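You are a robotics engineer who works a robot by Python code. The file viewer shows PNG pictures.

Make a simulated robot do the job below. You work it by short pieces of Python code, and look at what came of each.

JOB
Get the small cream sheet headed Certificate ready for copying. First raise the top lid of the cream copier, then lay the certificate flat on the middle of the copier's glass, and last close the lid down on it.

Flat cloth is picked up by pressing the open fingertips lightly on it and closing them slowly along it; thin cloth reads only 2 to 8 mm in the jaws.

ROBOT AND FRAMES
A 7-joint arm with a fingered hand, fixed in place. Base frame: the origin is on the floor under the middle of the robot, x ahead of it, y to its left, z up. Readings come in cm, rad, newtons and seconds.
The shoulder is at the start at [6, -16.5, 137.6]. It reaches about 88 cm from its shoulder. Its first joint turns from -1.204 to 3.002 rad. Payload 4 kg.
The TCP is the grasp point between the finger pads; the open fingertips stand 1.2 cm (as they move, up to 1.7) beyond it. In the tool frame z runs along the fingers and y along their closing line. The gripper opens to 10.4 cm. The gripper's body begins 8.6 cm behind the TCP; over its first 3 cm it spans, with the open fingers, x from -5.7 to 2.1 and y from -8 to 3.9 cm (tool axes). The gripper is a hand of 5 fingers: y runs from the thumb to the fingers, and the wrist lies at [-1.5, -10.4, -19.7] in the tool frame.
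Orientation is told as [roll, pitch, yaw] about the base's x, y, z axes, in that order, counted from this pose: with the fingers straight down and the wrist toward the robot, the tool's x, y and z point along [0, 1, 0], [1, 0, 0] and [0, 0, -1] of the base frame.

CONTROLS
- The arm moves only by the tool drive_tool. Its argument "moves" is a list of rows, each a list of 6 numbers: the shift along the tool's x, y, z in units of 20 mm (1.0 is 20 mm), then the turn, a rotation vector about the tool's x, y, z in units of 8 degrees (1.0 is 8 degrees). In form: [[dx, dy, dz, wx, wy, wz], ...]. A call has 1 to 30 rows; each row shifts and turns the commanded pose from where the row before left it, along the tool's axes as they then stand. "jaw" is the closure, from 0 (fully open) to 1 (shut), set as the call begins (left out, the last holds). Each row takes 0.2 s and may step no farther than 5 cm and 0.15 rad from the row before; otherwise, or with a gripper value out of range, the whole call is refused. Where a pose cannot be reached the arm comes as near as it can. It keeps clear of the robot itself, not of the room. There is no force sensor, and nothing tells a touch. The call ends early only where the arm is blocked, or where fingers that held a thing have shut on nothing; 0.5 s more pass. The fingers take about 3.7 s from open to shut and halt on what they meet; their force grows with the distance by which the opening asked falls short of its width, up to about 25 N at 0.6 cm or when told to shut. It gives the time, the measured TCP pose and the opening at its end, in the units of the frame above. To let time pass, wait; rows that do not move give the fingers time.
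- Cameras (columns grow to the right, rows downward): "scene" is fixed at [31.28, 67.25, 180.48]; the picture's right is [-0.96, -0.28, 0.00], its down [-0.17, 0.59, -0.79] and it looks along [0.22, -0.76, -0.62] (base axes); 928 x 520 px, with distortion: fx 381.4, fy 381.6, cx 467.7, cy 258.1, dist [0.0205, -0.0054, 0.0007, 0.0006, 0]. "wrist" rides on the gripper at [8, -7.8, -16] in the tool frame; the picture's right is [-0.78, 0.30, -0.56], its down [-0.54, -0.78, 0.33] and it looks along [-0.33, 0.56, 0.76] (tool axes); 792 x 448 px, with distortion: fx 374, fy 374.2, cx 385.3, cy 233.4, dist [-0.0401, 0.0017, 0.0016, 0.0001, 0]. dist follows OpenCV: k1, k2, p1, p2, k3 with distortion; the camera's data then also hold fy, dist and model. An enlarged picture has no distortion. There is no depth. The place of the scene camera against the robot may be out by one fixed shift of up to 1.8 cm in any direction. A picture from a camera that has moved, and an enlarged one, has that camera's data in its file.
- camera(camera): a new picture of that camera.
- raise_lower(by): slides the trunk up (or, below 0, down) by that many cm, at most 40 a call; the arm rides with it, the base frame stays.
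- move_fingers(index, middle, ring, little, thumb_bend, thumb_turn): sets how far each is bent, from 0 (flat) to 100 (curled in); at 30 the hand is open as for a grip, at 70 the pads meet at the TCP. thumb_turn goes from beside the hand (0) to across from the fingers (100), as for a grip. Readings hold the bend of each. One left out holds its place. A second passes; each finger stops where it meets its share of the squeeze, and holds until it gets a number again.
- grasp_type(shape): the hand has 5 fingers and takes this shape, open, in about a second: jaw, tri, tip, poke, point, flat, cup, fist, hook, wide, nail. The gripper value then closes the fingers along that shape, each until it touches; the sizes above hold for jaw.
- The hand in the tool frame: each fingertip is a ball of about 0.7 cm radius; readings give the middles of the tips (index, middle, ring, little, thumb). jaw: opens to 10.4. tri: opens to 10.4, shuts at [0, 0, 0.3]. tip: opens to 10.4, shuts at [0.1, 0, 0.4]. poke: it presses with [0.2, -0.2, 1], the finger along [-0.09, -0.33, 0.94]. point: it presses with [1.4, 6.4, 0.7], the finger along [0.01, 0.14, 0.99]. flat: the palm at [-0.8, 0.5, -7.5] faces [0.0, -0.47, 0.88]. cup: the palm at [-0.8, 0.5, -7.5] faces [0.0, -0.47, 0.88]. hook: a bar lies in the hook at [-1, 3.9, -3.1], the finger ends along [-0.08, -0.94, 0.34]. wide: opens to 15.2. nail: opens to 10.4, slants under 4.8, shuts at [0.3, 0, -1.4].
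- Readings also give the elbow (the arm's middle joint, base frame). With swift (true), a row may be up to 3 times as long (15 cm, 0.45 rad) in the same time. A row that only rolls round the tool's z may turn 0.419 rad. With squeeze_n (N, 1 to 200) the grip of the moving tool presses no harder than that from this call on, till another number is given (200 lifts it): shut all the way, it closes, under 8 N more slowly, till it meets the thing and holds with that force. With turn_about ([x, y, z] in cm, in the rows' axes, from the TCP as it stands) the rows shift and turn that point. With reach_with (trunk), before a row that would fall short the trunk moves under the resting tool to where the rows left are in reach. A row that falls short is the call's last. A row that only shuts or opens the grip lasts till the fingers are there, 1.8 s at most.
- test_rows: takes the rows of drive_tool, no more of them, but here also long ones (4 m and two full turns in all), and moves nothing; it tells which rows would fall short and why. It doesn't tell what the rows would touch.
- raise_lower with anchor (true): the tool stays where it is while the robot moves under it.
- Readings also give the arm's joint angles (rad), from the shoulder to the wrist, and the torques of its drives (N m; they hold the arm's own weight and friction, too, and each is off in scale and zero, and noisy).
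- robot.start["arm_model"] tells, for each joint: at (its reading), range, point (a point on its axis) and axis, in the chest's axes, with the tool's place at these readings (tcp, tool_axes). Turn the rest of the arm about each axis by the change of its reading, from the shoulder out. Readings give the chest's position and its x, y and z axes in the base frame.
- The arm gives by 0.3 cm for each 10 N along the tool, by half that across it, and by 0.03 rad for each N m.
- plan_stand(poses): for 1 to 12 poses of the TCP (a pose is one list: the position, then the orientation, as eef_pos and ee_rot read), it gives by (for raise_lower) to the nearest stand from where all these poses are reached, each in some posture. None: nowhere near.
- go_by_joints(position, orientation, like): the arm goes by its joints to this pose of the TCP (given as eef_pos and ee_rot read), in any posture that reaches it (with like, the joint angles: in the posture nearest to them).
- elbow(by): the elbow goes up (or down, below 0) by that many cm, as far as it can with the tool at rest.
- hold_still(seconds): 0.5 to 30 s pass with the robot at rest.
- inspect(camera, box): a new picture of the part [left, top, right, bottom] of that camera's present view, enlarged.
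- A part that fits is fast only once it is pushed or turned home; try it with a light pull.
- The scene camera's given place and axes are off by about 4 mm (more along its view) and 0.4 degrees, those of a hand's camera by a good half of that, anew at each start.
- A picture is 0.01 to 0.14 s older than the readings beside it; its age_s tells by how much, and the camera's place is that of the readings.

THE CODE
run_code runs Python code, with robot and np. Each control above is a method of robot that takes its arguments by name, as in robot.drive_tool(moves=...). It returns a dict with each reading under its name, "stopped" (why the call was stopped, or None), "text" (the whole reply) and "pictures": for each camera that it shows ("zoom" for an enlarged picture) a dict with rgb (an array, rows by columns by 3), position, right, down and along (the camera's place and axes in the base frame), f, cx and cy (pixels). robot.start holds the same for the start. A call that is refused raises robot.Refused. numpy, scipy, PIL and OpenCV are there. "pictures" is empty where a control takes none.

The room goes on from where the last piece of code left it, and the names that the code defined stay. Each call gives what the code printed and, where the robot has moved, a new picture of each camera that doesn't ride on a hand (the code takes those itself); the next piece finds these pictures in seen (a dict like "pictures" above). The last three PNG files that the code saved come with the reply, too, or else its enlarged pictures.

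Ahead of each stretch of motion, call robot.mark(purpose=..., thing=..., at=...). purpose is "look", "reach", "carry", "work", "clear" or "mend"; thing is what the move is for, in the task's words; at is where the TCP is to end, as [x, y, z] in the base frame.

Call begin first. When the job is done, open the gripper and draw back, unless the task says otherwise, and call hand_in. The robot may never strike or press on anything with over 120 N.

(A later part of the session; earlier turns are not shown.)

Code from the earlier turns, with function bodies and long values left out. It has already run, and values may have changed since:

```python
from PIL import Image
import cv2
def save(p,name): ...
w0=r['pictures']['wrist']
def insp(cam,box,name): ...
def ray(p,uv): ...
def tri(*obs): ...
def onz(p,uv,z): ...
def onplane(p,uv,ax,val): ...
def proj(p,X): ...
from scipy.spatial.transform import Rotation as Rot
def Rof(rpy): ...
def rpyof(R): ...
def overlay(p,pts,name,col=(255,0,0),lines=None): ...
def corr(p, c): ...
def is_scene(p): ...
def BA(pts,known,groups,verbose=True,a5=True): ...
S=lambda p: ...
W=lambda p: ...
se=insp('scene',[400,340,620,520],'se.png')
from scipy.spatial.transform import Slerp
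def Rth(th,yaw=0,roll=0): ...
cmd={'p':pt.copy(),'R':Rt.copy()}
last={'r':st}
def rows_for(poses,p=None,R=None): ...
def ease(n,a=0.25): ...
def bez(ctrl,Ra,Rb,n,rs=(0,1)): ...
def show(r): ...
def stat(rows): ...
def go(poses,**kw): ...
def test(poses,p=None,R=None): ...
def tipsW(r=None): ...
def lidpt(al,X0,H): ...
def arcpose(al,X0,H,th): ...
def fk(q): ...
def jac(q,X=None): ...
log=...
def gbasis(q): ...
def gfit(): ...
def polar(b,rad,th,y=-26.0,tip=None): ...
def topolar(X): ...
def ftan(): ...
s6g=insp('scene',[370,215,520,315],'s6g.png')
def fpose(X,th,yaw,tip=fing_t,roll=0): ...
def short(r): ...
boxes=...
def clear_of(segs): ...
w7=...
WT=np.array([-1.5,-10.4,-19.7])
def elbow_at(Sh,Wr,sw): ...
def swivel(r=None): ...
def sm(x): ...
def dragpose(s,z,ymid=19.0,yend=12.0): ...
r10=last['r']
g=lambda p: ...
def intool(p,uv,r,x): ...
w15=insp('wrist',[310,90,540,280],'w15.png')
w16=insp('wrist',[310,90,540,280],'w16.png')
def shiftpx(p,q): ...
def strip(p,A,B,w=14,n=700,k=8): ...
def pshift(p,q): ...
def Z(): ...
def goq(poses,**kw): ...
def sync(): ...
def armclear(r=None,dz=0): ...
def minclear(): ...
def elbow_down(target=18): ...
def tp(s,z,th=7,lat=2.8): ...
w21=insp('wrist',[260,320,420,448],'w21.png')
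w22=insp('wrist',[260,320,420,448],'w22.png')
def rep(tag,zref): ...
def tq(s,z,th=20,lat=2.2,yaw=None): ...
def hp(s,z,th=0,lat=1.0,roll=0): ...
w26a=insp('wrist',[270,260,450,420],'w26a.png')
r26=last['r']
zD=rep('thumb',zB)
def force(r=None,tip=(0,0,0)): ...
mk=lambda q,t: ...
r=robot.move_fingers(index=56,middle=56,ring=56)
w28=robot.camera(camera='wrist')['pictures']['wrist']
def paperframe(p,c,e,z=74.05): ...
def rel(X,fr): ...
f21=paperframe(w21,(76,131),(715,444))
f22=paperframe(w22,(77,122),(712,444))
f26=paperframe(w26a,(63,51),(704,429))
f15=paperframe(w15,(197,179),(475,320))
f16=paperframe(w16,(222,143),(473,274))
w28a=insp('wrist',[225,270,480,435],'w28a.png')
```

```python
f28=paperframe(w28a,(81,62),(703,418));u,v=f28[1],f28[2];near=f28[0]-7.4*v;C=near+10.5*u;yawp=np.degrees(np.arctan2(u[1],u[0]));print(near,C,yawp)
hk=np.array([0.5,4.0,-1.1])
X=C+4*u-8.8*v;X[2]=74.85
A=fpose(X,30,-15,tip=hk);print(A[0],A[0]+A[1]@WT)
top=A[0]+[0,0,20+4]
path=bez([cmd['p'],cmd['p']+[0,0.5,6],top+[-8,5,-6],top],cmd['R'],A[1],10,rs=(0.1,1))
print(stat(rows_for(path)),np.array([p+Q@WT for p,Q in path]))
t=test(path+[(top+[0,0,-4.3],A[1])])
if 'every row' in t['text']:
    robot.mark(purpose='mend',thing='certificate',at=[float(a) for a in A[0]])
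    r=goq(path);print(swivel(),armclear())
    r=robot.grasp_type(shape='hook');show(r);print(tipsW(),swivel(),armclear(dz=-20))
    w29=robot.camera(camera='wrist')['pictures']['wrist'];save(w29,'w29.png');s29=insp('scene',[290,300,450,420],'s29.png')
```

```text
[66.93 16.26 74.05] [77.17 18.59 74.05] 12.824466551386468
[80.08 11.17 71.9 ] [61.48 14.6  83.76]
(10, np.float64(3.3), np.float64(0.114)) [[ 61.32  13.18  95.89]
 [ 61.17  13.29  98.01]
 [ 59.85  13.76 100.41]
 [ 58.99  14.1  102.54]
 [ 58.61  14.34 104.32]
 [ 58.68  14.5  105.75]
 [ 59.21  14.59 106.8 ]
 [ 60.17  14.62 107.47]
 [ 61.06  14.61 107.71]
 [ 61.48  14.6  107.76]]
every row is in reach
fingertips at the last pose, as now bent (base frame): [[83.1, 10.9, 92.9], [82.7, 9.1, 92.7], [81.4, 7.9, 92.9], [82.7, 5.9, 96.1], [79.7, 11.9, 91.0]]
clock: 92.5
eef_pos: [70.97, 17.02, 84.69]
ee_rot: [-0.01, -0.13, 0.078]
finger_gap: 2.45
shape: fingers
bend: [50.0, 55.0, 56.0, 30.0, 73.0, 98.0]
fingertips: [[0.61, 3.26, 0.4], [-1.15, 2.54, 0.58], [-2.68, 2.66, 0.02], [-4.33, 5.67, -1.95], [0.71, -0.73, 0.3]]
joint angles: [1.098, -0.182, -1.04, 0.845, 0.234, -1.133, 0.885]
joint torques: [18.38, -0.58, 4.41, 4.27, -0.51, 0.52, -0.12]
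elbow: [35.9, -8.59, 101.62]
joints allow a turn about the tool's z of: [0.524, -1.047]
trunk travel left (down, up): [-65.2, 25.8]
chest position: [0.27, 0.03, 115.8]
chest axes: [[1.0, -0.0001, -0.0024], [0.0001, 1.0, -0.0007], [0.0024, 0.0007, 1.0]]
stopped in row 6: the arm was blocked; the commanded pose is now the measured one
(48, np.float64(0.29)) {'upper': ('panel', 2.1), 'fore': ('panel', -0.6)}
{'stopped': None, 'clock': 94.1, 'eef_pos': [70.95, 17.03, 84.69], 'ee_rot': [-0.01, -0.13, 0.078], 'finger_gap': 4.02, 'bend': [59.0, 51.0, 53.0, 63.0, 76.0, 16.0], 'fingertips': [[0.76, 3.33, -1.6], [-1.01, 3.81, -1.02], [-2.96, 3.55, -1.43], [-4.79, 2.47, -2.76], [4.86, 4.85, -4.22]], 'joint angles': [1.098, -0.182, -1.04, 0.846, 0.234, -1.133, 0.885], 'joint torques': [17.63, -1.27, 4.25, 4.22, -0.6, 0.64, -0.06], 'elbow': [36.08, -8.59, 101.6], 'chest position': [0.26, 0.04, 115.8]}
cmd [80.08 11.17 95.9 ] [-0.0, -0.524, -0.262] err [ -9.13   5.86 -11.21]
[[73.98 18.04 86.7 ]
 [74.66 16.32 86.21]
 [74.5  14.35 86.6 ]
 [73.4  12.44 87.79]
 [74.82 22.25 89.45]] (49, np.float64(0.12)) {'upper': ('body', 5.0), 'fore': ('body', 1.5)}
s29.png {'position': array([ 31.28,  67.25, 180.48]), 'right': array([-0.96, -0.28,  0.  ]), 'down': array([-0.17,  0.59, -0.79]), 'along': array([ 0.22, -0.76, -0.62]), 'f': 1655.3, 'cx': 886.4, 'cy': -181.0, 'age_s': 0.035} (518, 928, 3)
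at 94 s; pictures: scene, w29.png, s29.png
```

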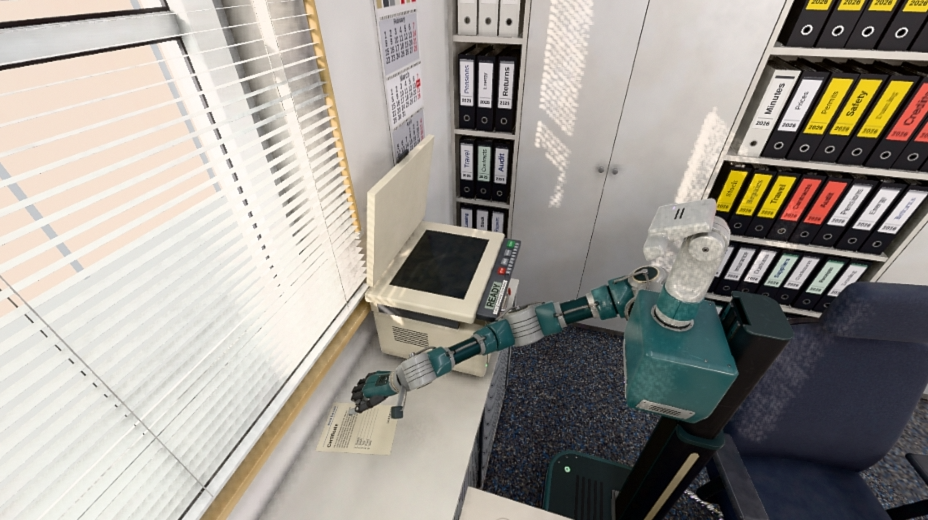

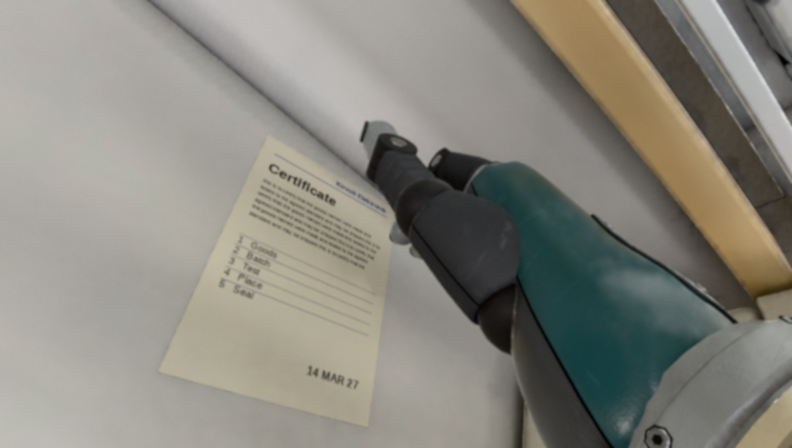

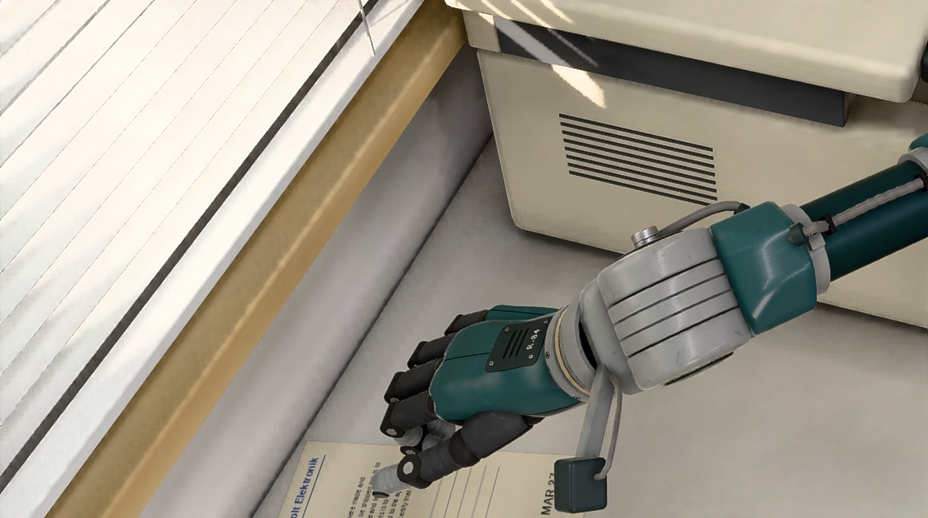

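```python
sync()
robot.mark(purpose='mend',thing='certificate',at=[float(a) for a in cmd['p']])
elbow_down(8);show(last['r']);log.append((last['r']['joint angles'],last['r']['joint torques']))
def copier_check():
    s20=robot.inspect(camera='scene',box=[370,215,520,315])['pictures']['zoom'];a,b=g(s6g),g(s20)
    for (x0,y0,x1,y1) in[(730,120,870,320),(130,300,260,400),(650,320,790,480)]:
        cc,M=cv2.findTransformECC(a[y0:y1,x0:x1],b[y0:y1,x0:x1],np.eye(2,3,dtype=np.float32),cv2.MOTION_TRANSLATION);print(round(cc,3),M[:,2])
copier_check()
def yline(*obs):
    A_=[];b_=[]
    for p,uv in obs:
        o,d=ray(p,uv);n=np.array([d[2],-d[0]]);n/=np.linalg.norm(n);A_.append(n);b_.append(n@o[[0,2]])
    A_=np.array(A_);x=np.linalg.lstsq(A_,b_,rcond=None)[0];return x,A_@x-b_
w30=insp('wrist',[480,0,792,260],'w30.png');s30=insp('scene',[280,290,400,400],'s30.png')
```

```text
elbow -3.8 None (17, np.float64(0.29)) {'upper': ('panel', 6.0), 'fore': ('panel', 3.6)}
{'stopped': None, 'clock': 95.3, 'eef_pos': [71.1, 16.81, 84.77], 'ee_rot': [-0.008, -0.126, 0.083], 'finger_gap': 3.97, 'bend': [59.0, 53.0, 58.0, 68.0, 76.0, 13.0], 'fingertips': [[0.76, 3.33, -1.6], [-0.96, 3.7, -1.06], [-2.86, 3.09, -1.66], [-4.71, 2.1, -3.1], [4.86, 4.85, -4.22]], 'joint angles': [0.937, -0.328, -0.576, 0.848, -0.152, -1.145, 0.628], 'joint torques': [17.92, -4.78, 1.22, 6.44, -0.53, 0.89, 0.01], 'elbow': [32.72, -4.5, 97.98], 'chest position': [0.31, 0.04, 115.68]}
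cmd [70.95 17.03 84.69] [-0.01, -0.13, 0.078] err [ 0.15 -0.22  0.08]
0.993 [ 0.08 -0.11]
0.999 [ 0.04 -0.01]
0.997 [ 0.11 -0.08]
w30.png {'position': array([60.68, 24.37, 99.63]), 'right': array([ 0.28, -0.75,  0.6 ]), 'down': array([-0.68, -0.59, -0.42]), 'along': array([ 0.67, -0.29, -0.68]), 'f': 599.5, 'cx': 75.6, 'cy': 403.6, 'age_s': 0.051} (447, 792, 3)
s30.png {'position': array([ 31.28,  67.25, 180.48]), 'right': array([-0.96, -0.28,  0.  ]), 'down': array([-0.17,  0.59, -0.79]), 'along': array([ 0.22, -0.76, -0.62]), 'f': 1803.0, 'cx': 1065.3, 'cy': -149.7, 'age_s': 0.022} (518, 928, 3)
at 95 s; pictures: scene, w30.png, s30.png
```

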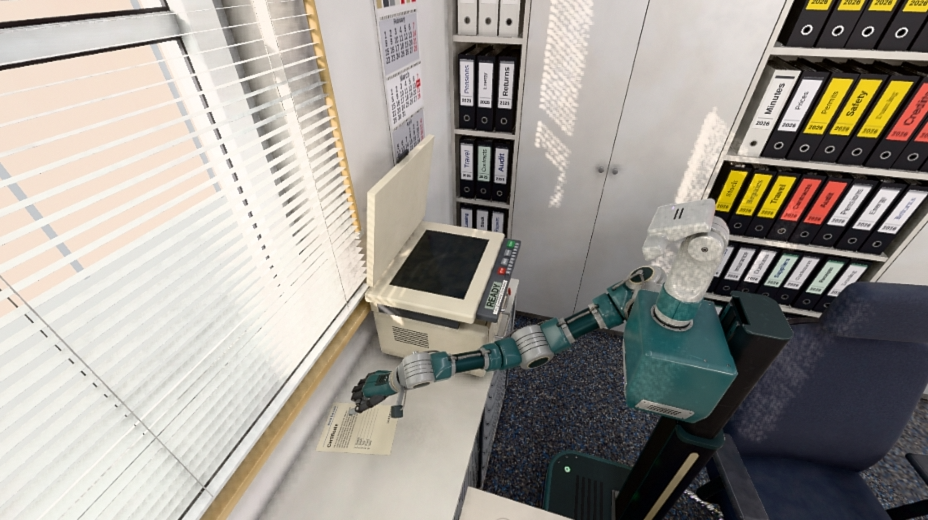

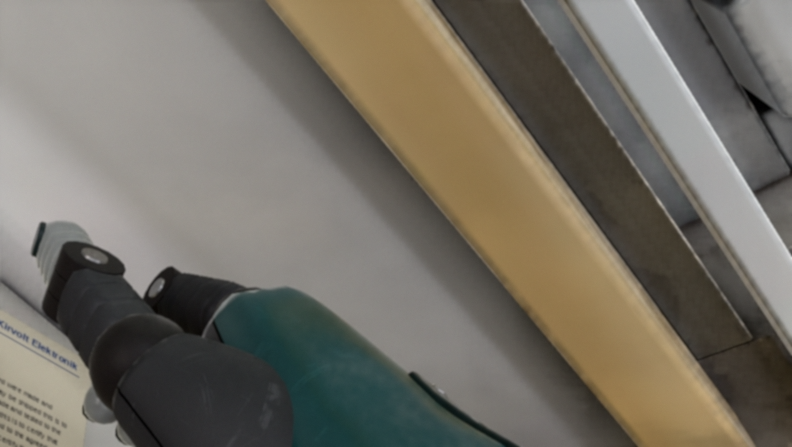

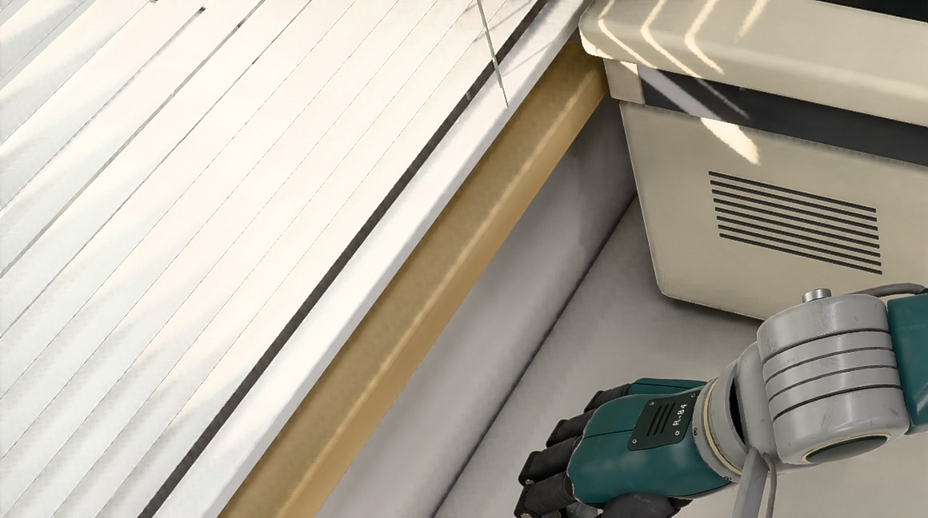

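```python
print('sill lower front',yline((W(w30),(266,0)),(W(w30),(637,445)),(S(s30),(606,93)),(S(s30),(318,515))))
print('sill upper front',yline((W(w30),(430,0)),(W(w30),(762,445)),(S(s30),(595,72)),(S(s30),(275,515))))
print('rail lower front',yline((W(w30),(568,0)),(W(w30),(790,350)),(S(s30),(579,25)),(S(s30),(218,515))))
hk=np.array([-0.96,3.7,-1.06])
for shz in(115.7,107,100,94):
  Sh=np.array([6.15,-16.1,shz])
  for th in(30,):
    for e in(0,2,4):
      for yaw in(-10,-20,-30):
        X=C+e*u-8.6*v;X[2]=74.85;p,Q=fpose(X,th,yaw,tip=hk);Wr=p+Q@WT;d=np.linalg.norm(Wr-Sh)
        if d>65.8: continue
        o=[]
        for sw in(15,40,60,80,100):
            E=elbow_at(Sh,Wr,sw);c=clear_of({'u':(Sh,E,5.5),'f':(E,Wr,5.2)});o.append((min(c['u'][1],c['f'][1]),round(float(-np.arcsin((E[1]-Sh[1])/34.06)),2)))
        print(shz,th,e,yaw,Wr,round(d,1),o)
```

```text
sill lower front (array([84.23, 95.3 ]), array([ 0., -0., -0.,  0.]))
sill upper front (array([84.07, 98.58]), array([-0.06,  0.06, -0.23,  0.23]))
rail lower front (array([ 85.47, 100.92]), array([ 0.07, -0.07, -0.08,  0.08]))
107 30 0 -10 [57.78 13.41 83.94] 63.8 [(5.0, -0.35), (3.5, -0.27), (2.0, -0.23), (1.1, -0.22), (0.9, -0.24)]
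107 30 2 -10 [59.73 13.86 83.94] 65.6 [(5.0, -0.42), (4.9, -0.38), (4.2, -0.36), (3.7, -0.35), (3.7, -0.36)]
100 30 0 -10 [57.78 13.41 83.94] 61.6 [(3.2, -0.33), (2.1, -0.22), (0.1, -0.16), (-1.2, -0.14), (-1.5, -0.16)]
100 30 0 -20 [58.66 17.06 83.94] 64.1 [(5.0, -0.43), (5.0, -0.36), (3.6, -0.32), (2.7, -0.31), (2.5, -0.32)]
100 30 2 -10 [59.73 13.86 83.94] 63.5 [(4.5, -0.37), (2.6, -0.28), (1.0, -0.23), (-0.0, -0.22), (-0.2, -0.23)]
100 30 4 -10 [61.68 14.3  83.94] 65.3 [(5.0, -0.42), (4.0, -0.37), (3.0, -0.34), (2.5, -0.33), (2.4, -0.34)]
94 30 0 -10 [57.78 13.41 83.94] 60.3 [(0.4, -0.33), (1.2, -0.2), (-1.0, -0.13), (-2.2, -0.1), (-2.5, -0.11)]
94 30 0 -20 [58.66 17.06 83.94] 62.9 [(2.2, -0.43), (3.2, -0.33), (2.0, -0.27), (1.0, -0.25), (0.8, -0.26)]
94 30 2 -10 [59.73 13.86 83.94] 62.2 [(1.4, -0.36), (1.6, -0.25), (-0.3, -0.19), (-1.4, -0.17), (-1.6, -0.18)]
94 30 2 -20 [60.61 17.51 83.94] 64.8 [(4.1, -0.47), (4.9, -0.4), (3.9, -0.37), (3.1, -0.35), (3.1, -0.36)]
94 30 4 -10 [61.68 14.3  83.94] 64.1 [(3.1, -0.4), (2.5, -0.32), (1.0, -0.27), (0.2, -0.25), (0.1, -0.26)]
at 95 s; pictures: none, as the robot has not moved
```

```python
def goq(poses,**kw):
    r=robot.drive_tool(moves=rows_for(poses),**kw);cmd['p'],cmd['R']=np.array(poses[-1][0],float),poses[-1][1];last['r']=r
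    if r['stopped']:
        print('STOPPED',r['stopped'])
        if 'measured one' in r['stopped']: sync()
    return r
def shoulder(): return np.array(last['r']['chest position'])+[5.86,-16.04,0]
def predict(poses):
    Sh=shoulder();sw0=swivel()[0];out=[]
    for i,(p,Q) in enumerate(poses):
        Wr=p+Q@WT;hi=min(110,sw0+4+7*(i+1));cl=[]
        for sw in np.linspace(sw0,max(sw0,hi),5):
            E=elbow_at(Sh,Wr,sw);c=clear_of({'u':(Sh,E,5.5),'f':(E,Wr,5.2)});cl.append(min(c['u'][1],c['f'][1]))
        out.append(min(cl))
    return out
def safe(poses,margin=0.7,**kw):
    poses=list(poses);tried=False
    while poses:
        pr=predict(poses);n=0
        while n<len(pr) and pr[n]>=margin:n+=1
        if n==0:
            if tried: raise RuntimeError('no safe row %s'%pr)
            elbow_down(12);tried=True;continue
        r=goq(poses[:n],**kw);poses=poses[n:];tried=False;kw={}
        print(' chunk',n,swivel()[0],minclear())
        if r['stopped']: raise RuntimeError(r['stopped'])
    return r
def trunk(by):
    print('trunk clear',[armclear(dz=d) for d in(by/2,by)])
    assert all(min(c[1] for c in armclear(dz=d).values())>1 for d in np.linspace(0,by,8))
    r=robot.raise_lower(by=by);last['r']=r;cmd['p']=cmd['p']+[0,0,by];print('trunk',r['stopped'],r['chest position'],np.array(r['eef_pos'])-cmd['p']);return r
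X0=C+4*u-8.6*v;X0[2]=74.85
A=fpose(X0,30,-10,tip=hk)
robot.mark(purpose='reach',thing='certificate',at=[float(a) for a in A[0]])
trunk(-9)
W0=cmd['p']+cmd['R']@WT;W1=A[0]+A[1]@WT+[0,0,7.5+1.5];sl=Slerp([0,1],Rot.from_matrix([cmd['R'],A[1]]))
path=[]
for s,sw_ in((0.22,0.45),(0.5,0.8),(0.78,0.95),(1,1)):
    Q=sl(s).as_matrix();path.append((W0+(W1-W0)*sw_-Q@WT,Q))
print(stat(rows_for(path)),predict(path),[ (p+Q@hk)[2] for p,Q in path])
t=test(path+[(path[-1][0]-[0,0,1.9],A[1])])
if 'every row' in t['text']:
    safe(path);trunk(-7.5);show(last['r']);print(tipsW(),swivel(),armclear())
    log.append((last['r']['joint angles'],last['r']['joint torques']))
    w31=robot.camera(camera='wrist')['pictures']['wrist'];save(w31,'w31.png');s31=insp('scene',[300,360,440,470],'s31.png');overlay(S(s31),list(tipsW()),'s31.png')
```

```text
trunk clear [{'upper': ('panel', 7.8), 'fore': ('body', 5.3)}, {'upper': ('body', 8.7), 'fore': ('body', 5.3)}]
trunk None [0.33, 0.01, 106.72] [-0.03 -0.23  0.17]
(4, np.float64(3.58), np.float64(0.13)) [4.1, 3.5, 3.1, 2.7] [np.float64(78.28261120084342), np.float64(80.00368090866456), np.float64(82.072883038991), np.float64(83.85)]
every row is in reach
fingertips at the last pose, as now bent (base frame): [[82.8, 12.8, 82.2], [83.1, 10.9, 81.9], [82.0, 9.2, 82.1], [80.1, 7.7, 82.9], [83.6, 16.8, 85.3]]
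 chunk 4 50 2.4
trunk clear [{'upper': ('body', 5.0), 'fore': ('body', 2.4)}, {'upper': ('body', 5.0), 'fore': ('body', 2.4)}]
trunk None [0.39, -0.04, 99.21] [ 0.08 -0.2   0.16]
{'stopped': None, 'clock': 99.9, 'eef_pos': [80.59, 12.3, 73.74], 'ee_rot': [0.005, -0.516, -0.167], 'finger_gap': 3.97, 'bend': [59.0, 53.0, 58.0, 68.0, 76.0, 13.0], 'fingertips': [[0.76, 3.33, -1.6], [-0.96, 3.7, -1.06], [-2.86, 3.09, -1.66], [-4.71, 2.1, -3.1], [4.86, 4.85, -4.22]], 'joint angles': [1.183, -0.271, -1.021, 0.536, -0.248, -0.927, 1.279], 'joint torques': [18.78, -3.21, 2.62, 3.9, -0.92, 0.43, 0.0], 'elbow': [36.0, -5.69, 87.96], 'chest position': [0.39, -0.04, 99.21]}
cmd [80.51 12.5  73.58] [0.0, -0.524, -0.175] err [ 0.08 -0.2   0.16]
[[82.79 12.69 76.78]
 [83.09 10.9  76.48]
 [81.96  9.16 76.7 ]
 [80.11  7.59 77.45]
 [83.49 16.72 79.82]] (48, np.float64(0.72)) {'upper': ('body', 5.2), 'fore': ('body', 2.5)}
s31.png {'position': array([ 31.28,  67.25, 180.48]), 'right': array([-0.96, -0.28,  0.  ]), 'down': array([-0.17,  0.59, -0.79]), 'along': array([ 0.22, -0.76, -0.62]), 'f': 1813.8, 'cx': 926.5, 'cy': -481.9, 'age_s': 0.025} (518, 928, 3)
at 100 s; pictures: scene, w31.png, s31.png
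```

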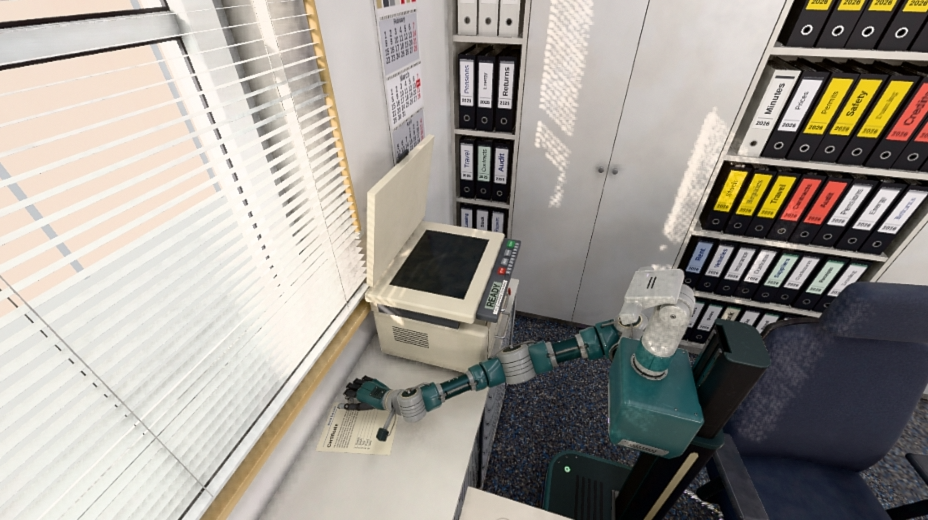

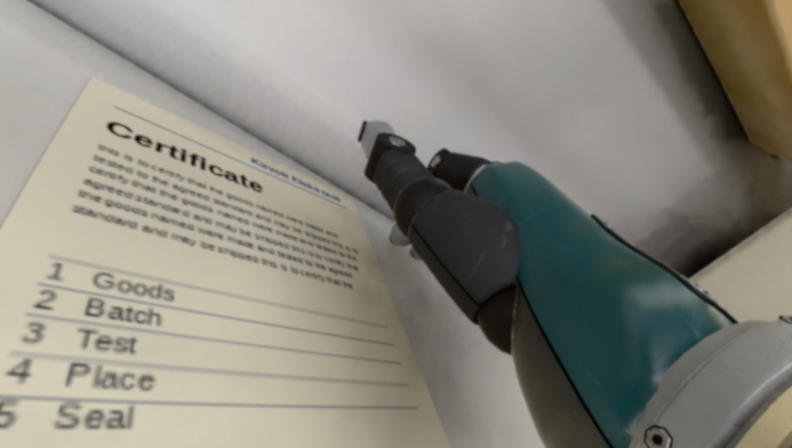

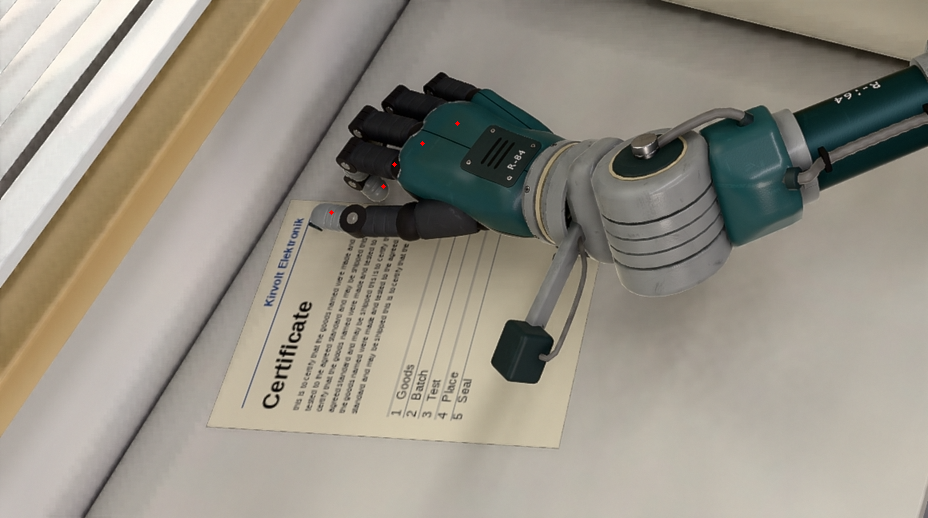

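```python
from scipy.optimize import minimize
def projN(p,X):
    d=X-p['position'];z=d@p['along'];return np.stack([p['cx']+p['f']*(d@p['right'])/z,p['cy']+p['f']*(d@p['down'])/z],-1)
OFF=np.array([-0.35,-0.3,0])
def topview(box=[270,370,520,520],z=74.0,x=(36,92),y=(-4,48),k=10,off=OFF):
    p=robot.inspect(camera='scene',box=box)['pictures']['zoom'];xs=np.arange(x[1],x[0],-1/k);ys=np.arange(y[1],y[0],-1/k)
    G_=np.stack(list(np.meshgrid(xs,ys,indexing='ij'))+[np.full((len(xs),len(ys)),z)],-1);uv=projN(S(p),G_-off).astype(np.float32)
    return cv2.remap(np.array(p['rgb']).astype(np.uint8),uv[...,0],uv[...,1],cv2.INTER_LINEAR),G_,p
pp=np.array([C[0],C[1],yawp])
def uvof(ps): a=np.radians(ps);return np.array([np.cos(a),np.sin(a),0]),np.array([-np.sin(a),np.cos(a),0])
def corners(pp,z=74.0):
    uu,vv=uvof(pp[2]);c=np.array([pp[0],pp[1],z]);return np.array([c+a*10.5*uu+b*7.4*vv for a,b in((1,1),(1,-1),(-1,-1),(-1,1))])
def track(guess,name='top.png',**kw):
    im,G_,p=topview(**kw);f=im.astype(float);yel=((f[...,0]+f[...,1])/2-f[...,2])/(f.mean(-1)+1)
    pap=(yel>0.125)&(yel<0.36)&(f.mean(-1)>105)&(f[...,0]-f[...,1]<18);dsk=(np.abs(yel)<0.085)&(f.mean(-1)>125)
    sub=(slice(None,None,2),slice(None,None,2));P1=G_[sub][pap[sub]][:,:2];P0=G_[sub][dsk[sub]][:,:2]
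    P1=P1[np.linalg.norm(P1-guess[:2],axis=1)<19];P0=P0[np.linalg.norm(P0-guess[:2],axis=1)<19]
    def cost(q,s):
        uu,vv=uvof(q[2]);ins=lambda P_:1/(1+np.exp(np.clip(np.maximum(np.abs((P_-q[:2])@uu[:2])-10.5,np.abs((P_-q[:2])@vv[:2])-7.4)/s,-40,40)))
        return -ins(P1).sum()+0.5*ins(P0).sum()
    q=np.array(guess,float)
    for s in(0.6,0.08): q=minimize(cost,q,args=(s,),method='Nelder-Mead',options={'initial_simplex':np.vstack([q,q+np.diag([2*s,2*s,10*s])]),'xatol':0.01,'fatol':0.1}).x
    cn=corners(q);px=np.stack([(G_[0,0,1]-cn[:,1]),(G_[0,0,0]-cn[:,0])],-1)/abs(G_[0,0,0]-G_[1,0,0])
    o=im.copy();cv2.polylines(o,[np.round(px).astype(np.int32)],True,(255,0,0),1)
    if name:Image.fromarray(o).save(name)
    print('sheet',q);return q
pp=track(pp,None);u,v=uvof(pp[2]);C=np.array([pp[0],pp[1],74.0])
zk=74.55
def hkp(xy,z=None,th=30,yaw=-10,roll=3): return fpose([xy[0],xy[1],zk if z is None else z],th,yaw,tip=hk,roll=roll)
Xs=cmd['p']+cmd['R']@hk;print((Xs-C)@u,(Xs-C)@v)
path=[hkp(Xs,75.1),hkp(Xs+0.3*v)]+[hkp(Xs+d*v) for d in(1.2,2.2,3.2)]
t=test(path);print(predict(path))
if 'every row' in t['text']:
    robot.mark(purpose='work',thing='certificate',at=[float(a) for a in path[-1][0]])
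    safe(path);show(last['r']);print(tipsW(),force(tip=hk)[0]);pp=track(pp)
    w32=robot.camera(camera='wrist')['pictures']['wrist'];save(w32,'w32.png');s32=insp('scene',[300,360,440,470],'s32.png')
```

```text
sheet [77.24 18.48 12.52]
3.998797028341422 -8.452155585603649
every row is in reach
fingertips at the last pose, as now bent (base frame): [[82.0, 15.8, 75.0], [82.4, 13.9, 74.6], [81.3, 12.2, 74.7], [79.5, 10.6, 75.4], [82.7, 19.7, 78.2]]
[1.2, 1.3, 1.9, 2.9, 4.1]
 chunk 5 65 4.2
{'stopped': None, 'clock': 101.3, 'eef_pos': [79.99, 15.48, 72.14], 'ee_rot': [0.049, -0.526, -0.168], 'finger_gap': 3.97, 'bend': [59.0, 52.0, 58.0, 68.0, 76.0, 13.0], 'fingertips': [[0.76, 3.33, -1.6], [-0.96, 3.7, -1.06], [-2.82, 3.09, -1.65], [-4.71, 2.1, -3.1], [4.86, 4.85, -4.22]], 'joint angles': [1.227, -0.34, -1.237, 0.398, -0.122, -0.852, 1.442], 'joint torques': [16.68, -3.51, 2.24, 2.59, -0.19, 0.2, -0.06], 'elbow': [36.21, -3.51, 89.39], 'chest position': [0.22, -0.06, 99.3]}
cmd [79.8  15.69 71.83] [0.052, -0.524, -0.175] err [ 0.19 -0.21  0.31]
[[82.13 15.81 75.23]
 [82.47 14.03 74.87]
 [81.39 12.3  75.  ]
 [79.55 10.63 75.67]
 [82.7  19.73 78.43]] [-1.86  0.35 -2.95]
sheet [76.53 20.13 20.74]
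s32.png {'position': array([ 31.28,  67.25, 180.48]), 'right': array([-0.96, -0.28,  0.  ]), 'down': array([-0.17,  0.59, -0.79]), 'along': array([ 0.22, -0.76, -0.62]), 'f': 1813.8, 'cx': 926.5, 'cy': -481.9, 'age_s': 0.029} (518, 928, 3)
at 101 s; pictures: scene, top.png, w32.png, s32.png
```

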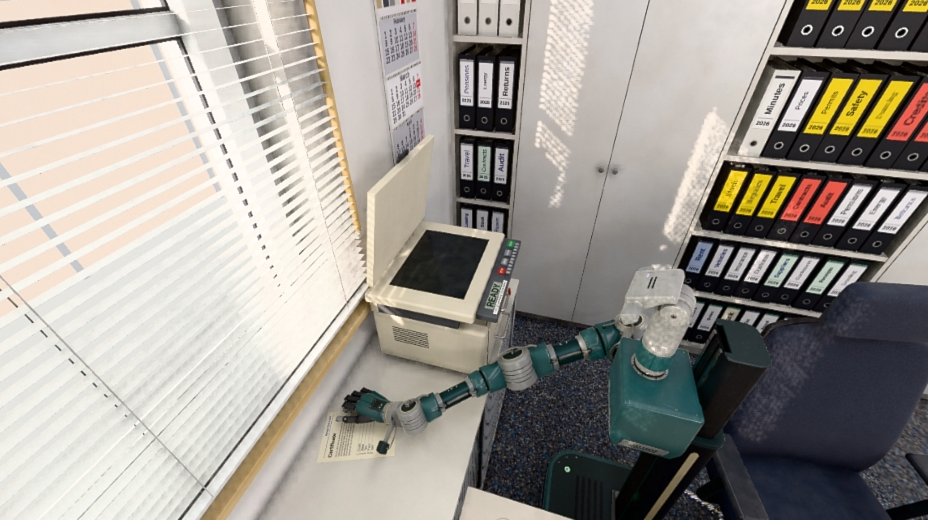

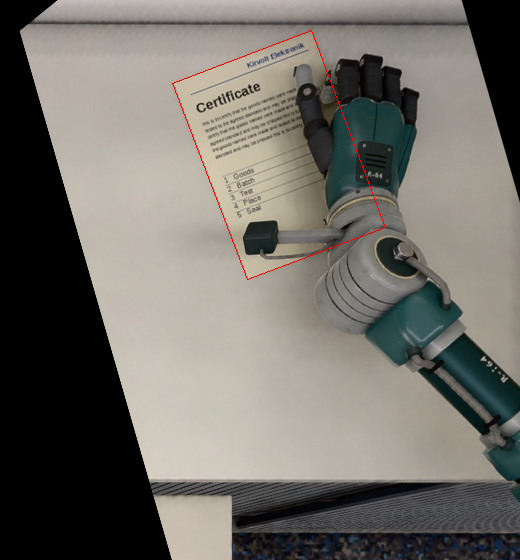

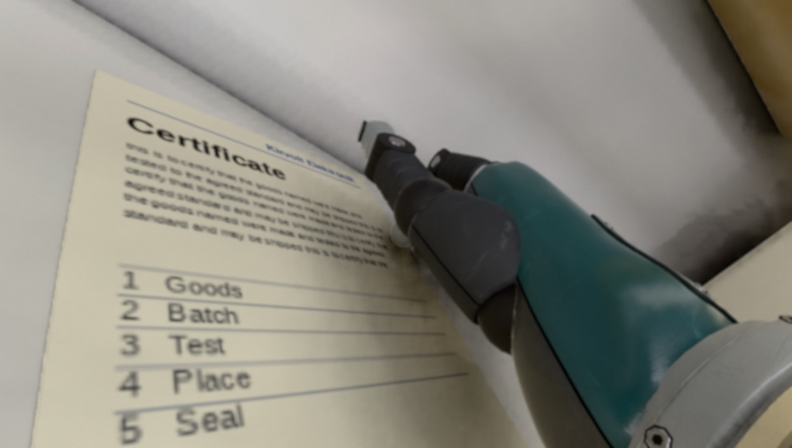

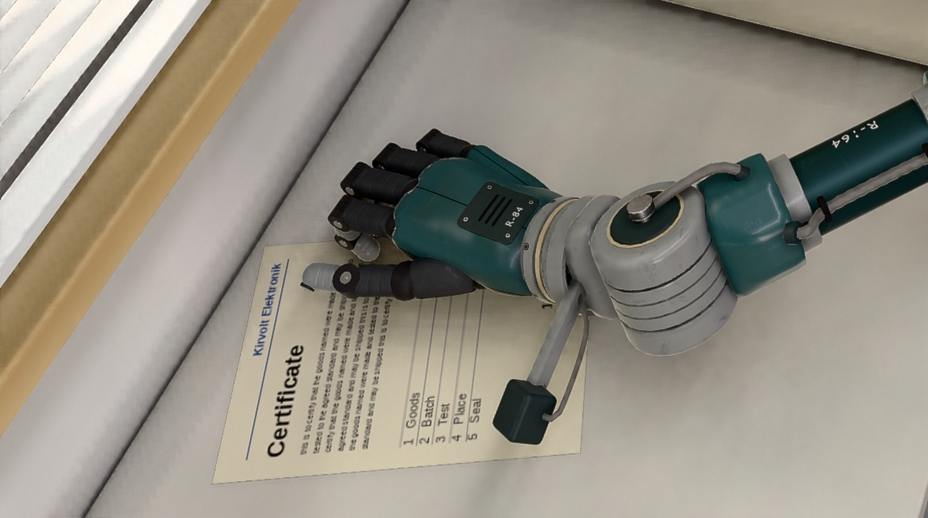

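```python
c2=48.0
def nail_now():
    T=tipsW()[1];yw=last['r']['ee_rot'][2];return T[:2]+0.25*np.array([np.cos(yw),np.sin(yw)])
def state():
    u,v=uvof(pp[2]);d=nail_now()-pp[:2];return d@u[:2],d@v[:2]
def plan_push(n,step,goal=np.array([47.6,12.5]),Rmin=8.0,yawf=None,gain=0.22):
    e,o=state();u,v=uvof(pp[2]);Pc=pp[:2]+e*u[:2]-7.4*v[:2]
    P0=(cmd['p']+cmd['R']@hk)[:2];d=np.linalg.norm(pp[:2]-Pc);h=np.arctan2(*(pp[:2]-Pc)[::-1]);h0=h;b=c2/d
    dirv=lambda a:np.array([np.cos(a),np.sin(a)]);Q=pp[:2]+b*dirv(h);out=[];Pprev=Pc.copy()
    while len(out)<n:
        G_=goal+b*(goal-Q)/np.linalg.norm(goal-Q) if np.linalg.norm(goal-Q)>b else Q+dirv(h)
        err=(np.arctan2(*(G_-Q)[::-1])-h+np.pi)%(2*np.pi)-np.pi;k=np.clip(gain*err,-0.025,1/Rmin)
        Q=Q+0.02*dirv(h);h+=0.02*k;Pn=Q-(b+d)*dirv(h)
        if np.linalg.norm(Pn-Pprev)>=step: out.append((P0+Pn-Pc,Q-b*dirv(h),pp[2]+np.degrees(h-h0)));Pprev=Pn
    return out
print(state())
pl=plan_push(12,1.8)
def yaw_for(Pxy,prev):
    Sh=shoulder();best=None
    for yw in np.arange(prev-7,prev+7.1,0.5):
        p,Q=hkp(Pxy,yaw=yw);Wr=p+Q@WT;dd=np.linalg.norm(Wr-Sh);E=elbow_at(Sh,Wr,65);j2=np.arcsin((E[1]-Sh[1])/34.06)
        cl=min(min(c[1] for c in clear_of({'u':(Sh,E_,5.5),'f':(E_,Wr,5.2)}).values()) for E_ in(E,elbow_at(Sh,Wr,85),elbow_at(Sh,Wr,105)))
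        cost=max(0,dd-65.2)*10+max(0,j2-0.33)*100+max(0,2.5-cl)+0.002*abs(yw-10)
        if best is None or cost<best[0]:best=(cost,yw,dd,j2,cl)
    return best[1:]
yw=-10;path=[]
for Pxy,Cc,ps in pl:
    yw,dd,j2,cl=yaw_for(Pxy,yw);print(Pxy,Cc,round(ps),yw,round(dd,1),round(j2,2),cl);path.append(hkp(Pxy,yaw=yw))
t=test(path);print(predict(path),stat(rows_for(path)))
if 'every row' in robot.test_rows(moves=rows_for(path[:6]))['text']:
    robot.mark(purpose='work',thing='certificate',at=[float(a) for a in path[5][0]])
    safe(path[:6]);show(last['r']);print(tipsW(),force(tip=hk)[0]);pp=track(np.r_[pl[5][1],pl[5][2]]);print(state())
    w33=robot.camera(camera='wrist')['pictures']['wrist'];save(w33,'w33.png')
```

```text
(np.float64(3.6205973900609614), np.float64(-7.932737977214845))
[82.61 16.01] [76.26 21.21] 27 -3.0 65.4 0.37 3.5
[82.74 17.83] [75.87 22.25] 34 4.0 65.3 0.34 2.7
[82.66 19.64] [75.37 23.25] 40 11.0 65.3 0.33 2.3
[82.37 21.44] [74.76 24.18] 47 18.0 65.5 0.33 2.1
[81.89 23.2 ] [74.05 25.03] 53 25.0 65.7 0.35 2.5
[81.21 24.89] [73.24 25.81] 59 27.0 65.9 0.4 4.0
[80.35 26.49] [72.36 26.48] 66 28.0 66.0 0.43 4.7
[79.29 27.96] [71.39 27.04] 72 29.5 65.8 0.42 4.7
[77.98 29.21] [70.25 27.44] 78 31.5 65.4 0.39 4.2
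[76.44 30.19] [68.95 27.64] 84 38.0 64.9 0.33 2.7
[74.75 30.84] [67.53 27.62] 89 31.0 63.6 0.31 2.9
[72.97 31.14] [66.05 27.35] 93 24.0 62.6 0.32 3.7
every row is in reach
fingertips at the last pose, as now bent (base frame): [[71.7, 32.2, 75.0], [73.1, 30.8, 74.6], [73.1, 28.8, 74.8], [72.5, 26.4, 75.5], [70.1, 35.8, 78.3]]
[3.6, 2.8, 2.2, 2.1, 2.5, 4.0, 4.7, 4.7, 4.2, 2.7, 2.8, 3.4] (12, np.float64(2.04), np.float64(0.122))
 chunk 6 79 3.8
{'stopped': None, 'clock': 103.0, 'eef_pos': [78.7, 24.31, 72.28], 'ee_rot': [0.056, -0.528, 0.472], 'finger_gap': 3.97, 'bend': [59.0, 54.0, 58.0, 68.0, 76.0, 13.0], 'fingertips': [[0.76, 3.33, -1.6], [-1.11, 3.64, -0.93], [-2.82, 3.09, -1.65], [-4.71, 2.1, -3.1], [4.86, 4.85, -4.22]], 'joint angles': [1.292, -0.351, -1.442, 0.25, 0.871, -0.215, 0.494], 'joint torques': [16.54, -3.75, 1.89, 1.17, 0.11, 0.52, -0.09], 'elbow': [36.18, -3.17, 91.01], 'chest position': [0.22, -0.07, 99.28]}
cmd [78.34 24.56 71.83] [0.052, -0.524, 0.471] err [ 0.36 -0.25  0.45]
[[80.22 25.84 75.37]
 [81.64 24.51 74.86]
 [81.73 22.59 75.12]
 [81.26 20.14 75.78]
 [78.32 29.3  78.6 ]] [ 1.66  3.02 -4.79]
sheet [72.6  25.44 57.62]
(np.float64(4.267308170594492), np.float64(-8.25629899785497))
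at 103 s; pictures: scene, top.png, w33.png
```

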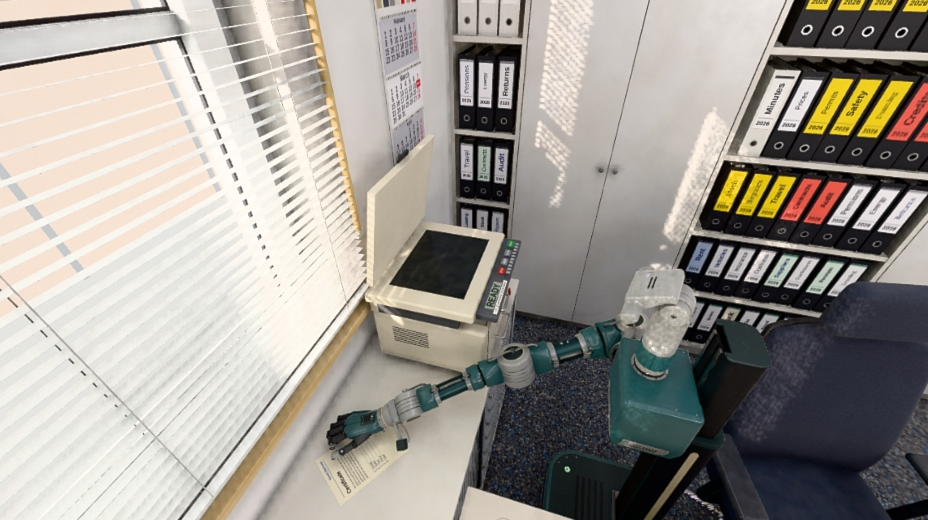

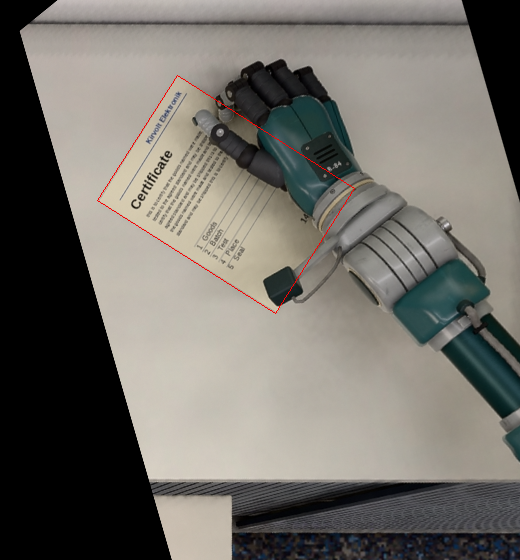

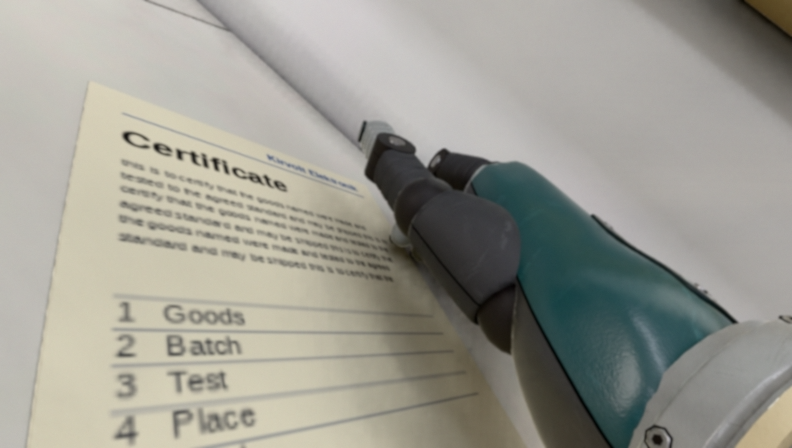

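```python
def push_chunk(n,step,**kw):
    global pp
    pl=plan_push(n,step,**kw);yw=float(np.degrees(rpyof(cmd['R'])[2]));path=[]
    for Pxy,Cc,ps in pl:
        yw,dd,j2,cl=yaw_for(Pxy,yw);print(Pxy,Cc,round(ps),round(yw,1),round(dd,1),round(j2,2),cl);path.append(hkp(Pxy,yaw=yw))
    t=robot.test_rows(moves=rows_for(path));print(short(t),predict(path),stat(rows_for(path)))
    if 'every row' not in t['text']: return
    robot.mark(purpose='work',thing='certificate',at=[float(a) for a in path[-1][0]])
    safe(path);show(last['r']);print(tipsW(),force(tip=hk)[0]);pp=track(np.r_[pl[-1][1],pl[-1][2]]);print(state())
    wv=robot.camera(camera='wrist')['pictures']['wrist'];overlay(W(wv),list(corners(pp)),'wv.png');return wv
w34=push_chunk(7,1.8)
```

```text
[80.29 26.46] [71.7  26.06] 64 28.0 65.9 0.42 4.7
[79.13 27.87] [70.65 26.54] 70 30.0 65.6 0.4 4.3
[77.73 29.02] [69.45 26.85] 76 34.0 65.2 0.35 3.1
[76.13 29.87] [68.11 26.95] 81 30.0 64.2 0.33 3.1
[74.39 30.39] [66.65 26.82] 86 24.5 63.2 0.33 3.6
[72.59 30.57] [65.14 26.46] 90 20.0 62.3 0.33 3.9
[70.79 30.44] [63.61 25.89] 94 16.0 61.3 0.33 3.8
every row is in reach [4.7, 4.2, 3.1, 3.0, 3.5, 3.5, 3.3] (7, np.float64(1.95), np.float64(0.096))
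 chunk 7 74 4.6
{'stopped': None, 'clock': 104.8, 'eef_pos': [68.07, 30.5, 72.24], 'ee_rot': [0.056, -0.519, 0.283], 'finger_gap': 3.96, 'bend': [59.0, 54.0, 58.0, 68.0, 76.0, 13.0], 'fingertips': [[0.76, 3.33, -1.6], [-0.95, 3.62, -1.12], [-2.82, 3.09, -1.65], [-4.71, 2.1, -3.1], [4.86, 4.85, -4.22]], 'joint angles': [1.22, -0.258, -1.525, 0.908, 0.093, -0.866, 1.407], 'joint torques': [15.96, -3.53, 5.19, 1.36, -0.31, 0.07, -0.12], 'elbow': [36.31, -5.91, 88.04], 'chest position': [0.27, 0.0, 99.13]}
cmd [67.91 30.67 71.83] [0.052, -0.524, 0.279] err [ 0.16 -0.17  0.41]
[[69.88 31.72 75.32]
 [70.86 30.26 74.96]
 [70.75 28.25 75.07]
 [69.83 25.93 75.74]
 [68.69 35.49 78.54]] [-2.13 -1.41 -1.87]
sheet [ 63.89  25.58 102.58]
(np.float64(3.067194102665068), np.float64(-8.073530394513508))
at 105 s; pictures: scene, top.png, wv.png
```

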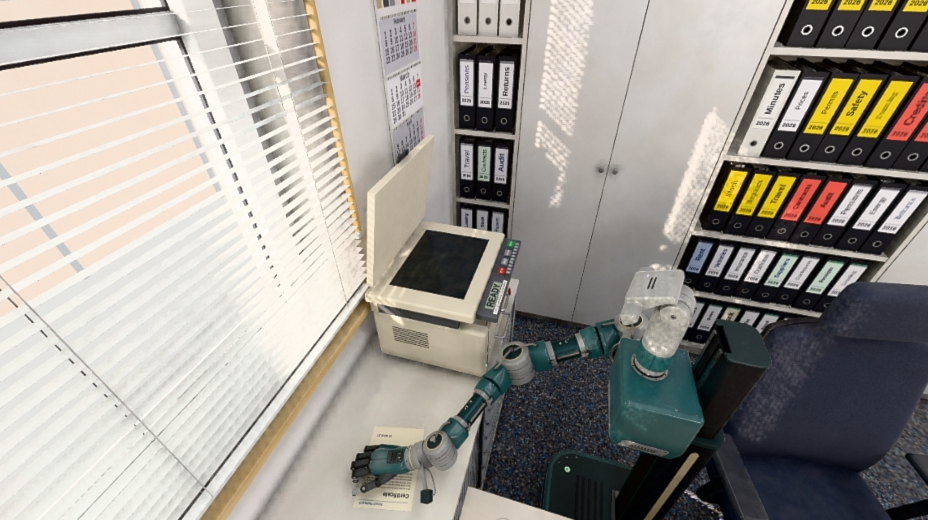

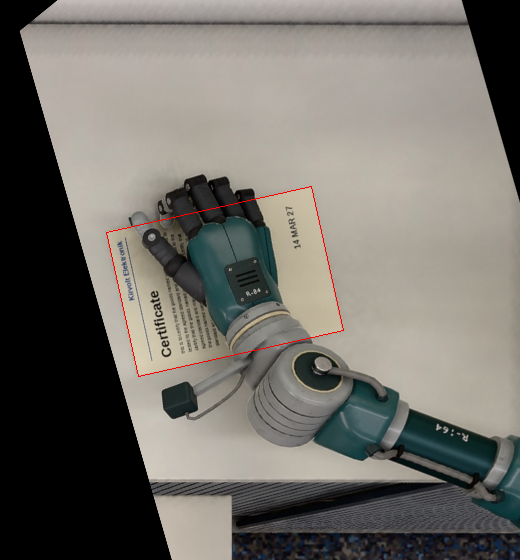

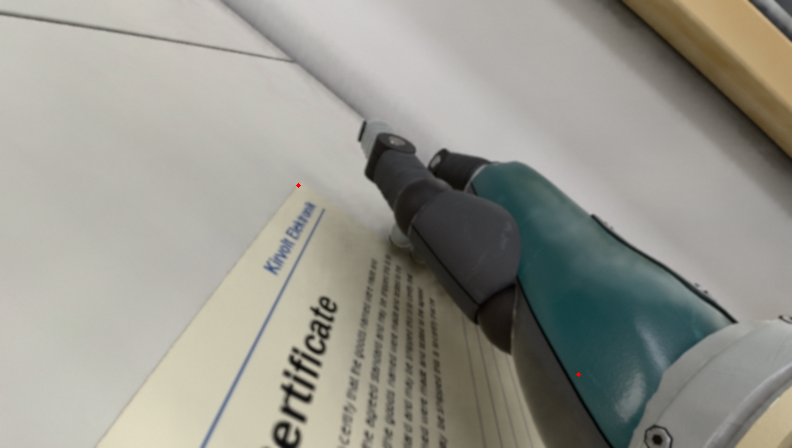

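```python
for z in(60,68,74,78,82):
    X=onz(S(se),(342,423),z);X2=onz(S(se),(650,515),z);print(z,X,proj(W(w0),X),proj(W(w0),X2),proj(W(w7),X))
s35=insp('scene',[440,460,540,520],'s35.png')
Image.fromarray(cv2.resize(np.array(w0['rgb']).astype(np.uint8)[200:448,0:200],None,fx=3,fy=3,interpolation=cv2.INTER_CUBIC)).save('w0crop.png')
```

```text
60 [44.31 19.96 60.  ] [-16.09 258.44] [-148.91  396.02] [ 70.49 441.49]
68 [43.43 23.01 68.  ] [-46.63 243.17] [-188.88  381.61] [ 22.09 450.47]
74 [42.77 25.3  74.  ] [-73.49 229.6 ] [-224.07  368.6 ] [-28.79 459.68]
78 [42.34 26.82 78.  ] [-93.68 219.31] [-250.55  358.64] [-73.49 467.58]
82 [41.9  28.34 82.  ] [-116.03  207.84] [-279.91  347.44] [-130.89  477.46]
s35.png {'position': array([ 31.28,  67.25, 180.48]), 'right': array([-0.96, -0.28,  0.  ]), 'down': array([-0.17,  0.59, -0.79]), 'along': array([ 0.22, -0.76, -0.62]), 'f': 3360.6, 'cx': 269.6, 'cy': -1765.6, 'age_s': 0.036} (518, 928, 3)
at 105 s; pictures: s35.png, w0crop.png
```

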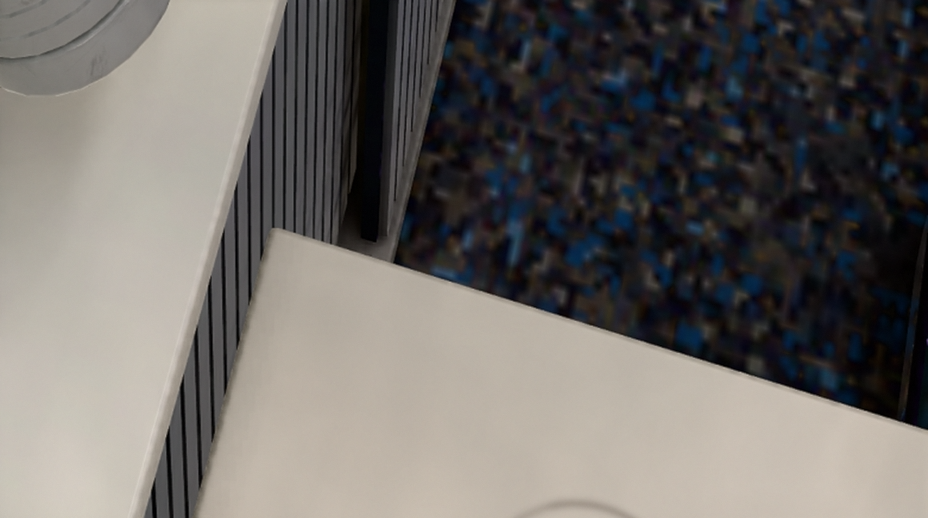

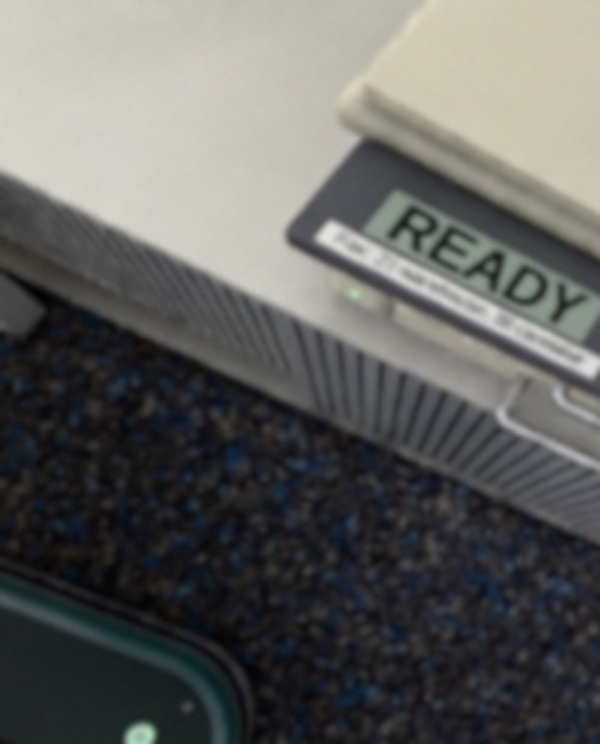

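```python
print('table foot',onz(W(w0),(15,304),2))
zk=74.48
def hkp(xy,z=None,th=27,yaw=-10,roll=2): return fpose([xy[0],xy[1],zk if z is None else z],th,yaw,tip=hk,roll=roll)
boxes['table']=([-30,24.5,60],[43,100,76])
w36=push_chunk(6,2.0)
```

```text
table foot [42.44 24.2   2.  ]
[68.93 29.66] [62.19 24.58] 105 12.0 60.2 0.33 3.2
[67.15 28.73] [60.53 23.49] 106 9.5 58.8 0.3 2.5
[65.42 27.69] [58.9  22.32] 107 4.5 58.0 0.3 2.5
[63.74 26.57] [57.31 21.11] 108 -0.0 57.1 0.3 2.6
[62.17 25.34] [55.77 19.83] 108 -4.0 56.3 0.3 2.5
[60.64 24.01] [54.25 18.51] 108 -8.0 55.5 0.3 2.5
every row is in reach [4.0, 3.4, 3.4, 2.5, 2.1, 2.1] (6, np.float64(2.06), np.float64(0.095))
 chunk 6 69 3.9
{'stopped': None, 'clock': 106.5, 'eef_pos': [57.98, 25.19, 72.33], 'ee_rot': [0.039, -0.469, -0.133], 'finger_gap': 4.03, 'bend': [59.0, 52.0, 58.0, 68.0, 76.0, 13.0], 'fingertips': [[0.76, 3.33, -1.6], [-1.0, 3.74, -0.94], [-2.82, 3.09, -1.65], [-4.71, 2.1, -3.1], [4.86, 4.85, -4.22]], 'joint angles': [1.134, -0.237, -1.527, 1.283, 0.003, -1.609, 1.609], 'joint torques': [13.0, -4.33, 5.41, 1.15, -0.15, -0.31, -0.1], 'elbow': [35.47, -6.68, 85.6], 'chest position': [0.27, -0.03, 99.17]}
cmd [57.98 25.4  71.89] [0.035, -0.471, -0.14] err [ 0.   -0.21  0.44]
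[[60.29 25.58 75.29]
 [60.75 23.77 74.82]
 [59.64 22.06 75.1 ]
 [57.89 20.33 75.88]
 [60.92 29.53 78.45]] [-1.58 -1.69 -3.34]
sheet [ 60.25  23.5  102.36]
(np.float64(0.07719461136446601), np.float64(-0.7732738698304129))
at 106 s; pictures: scene, top.png, wv.png
```

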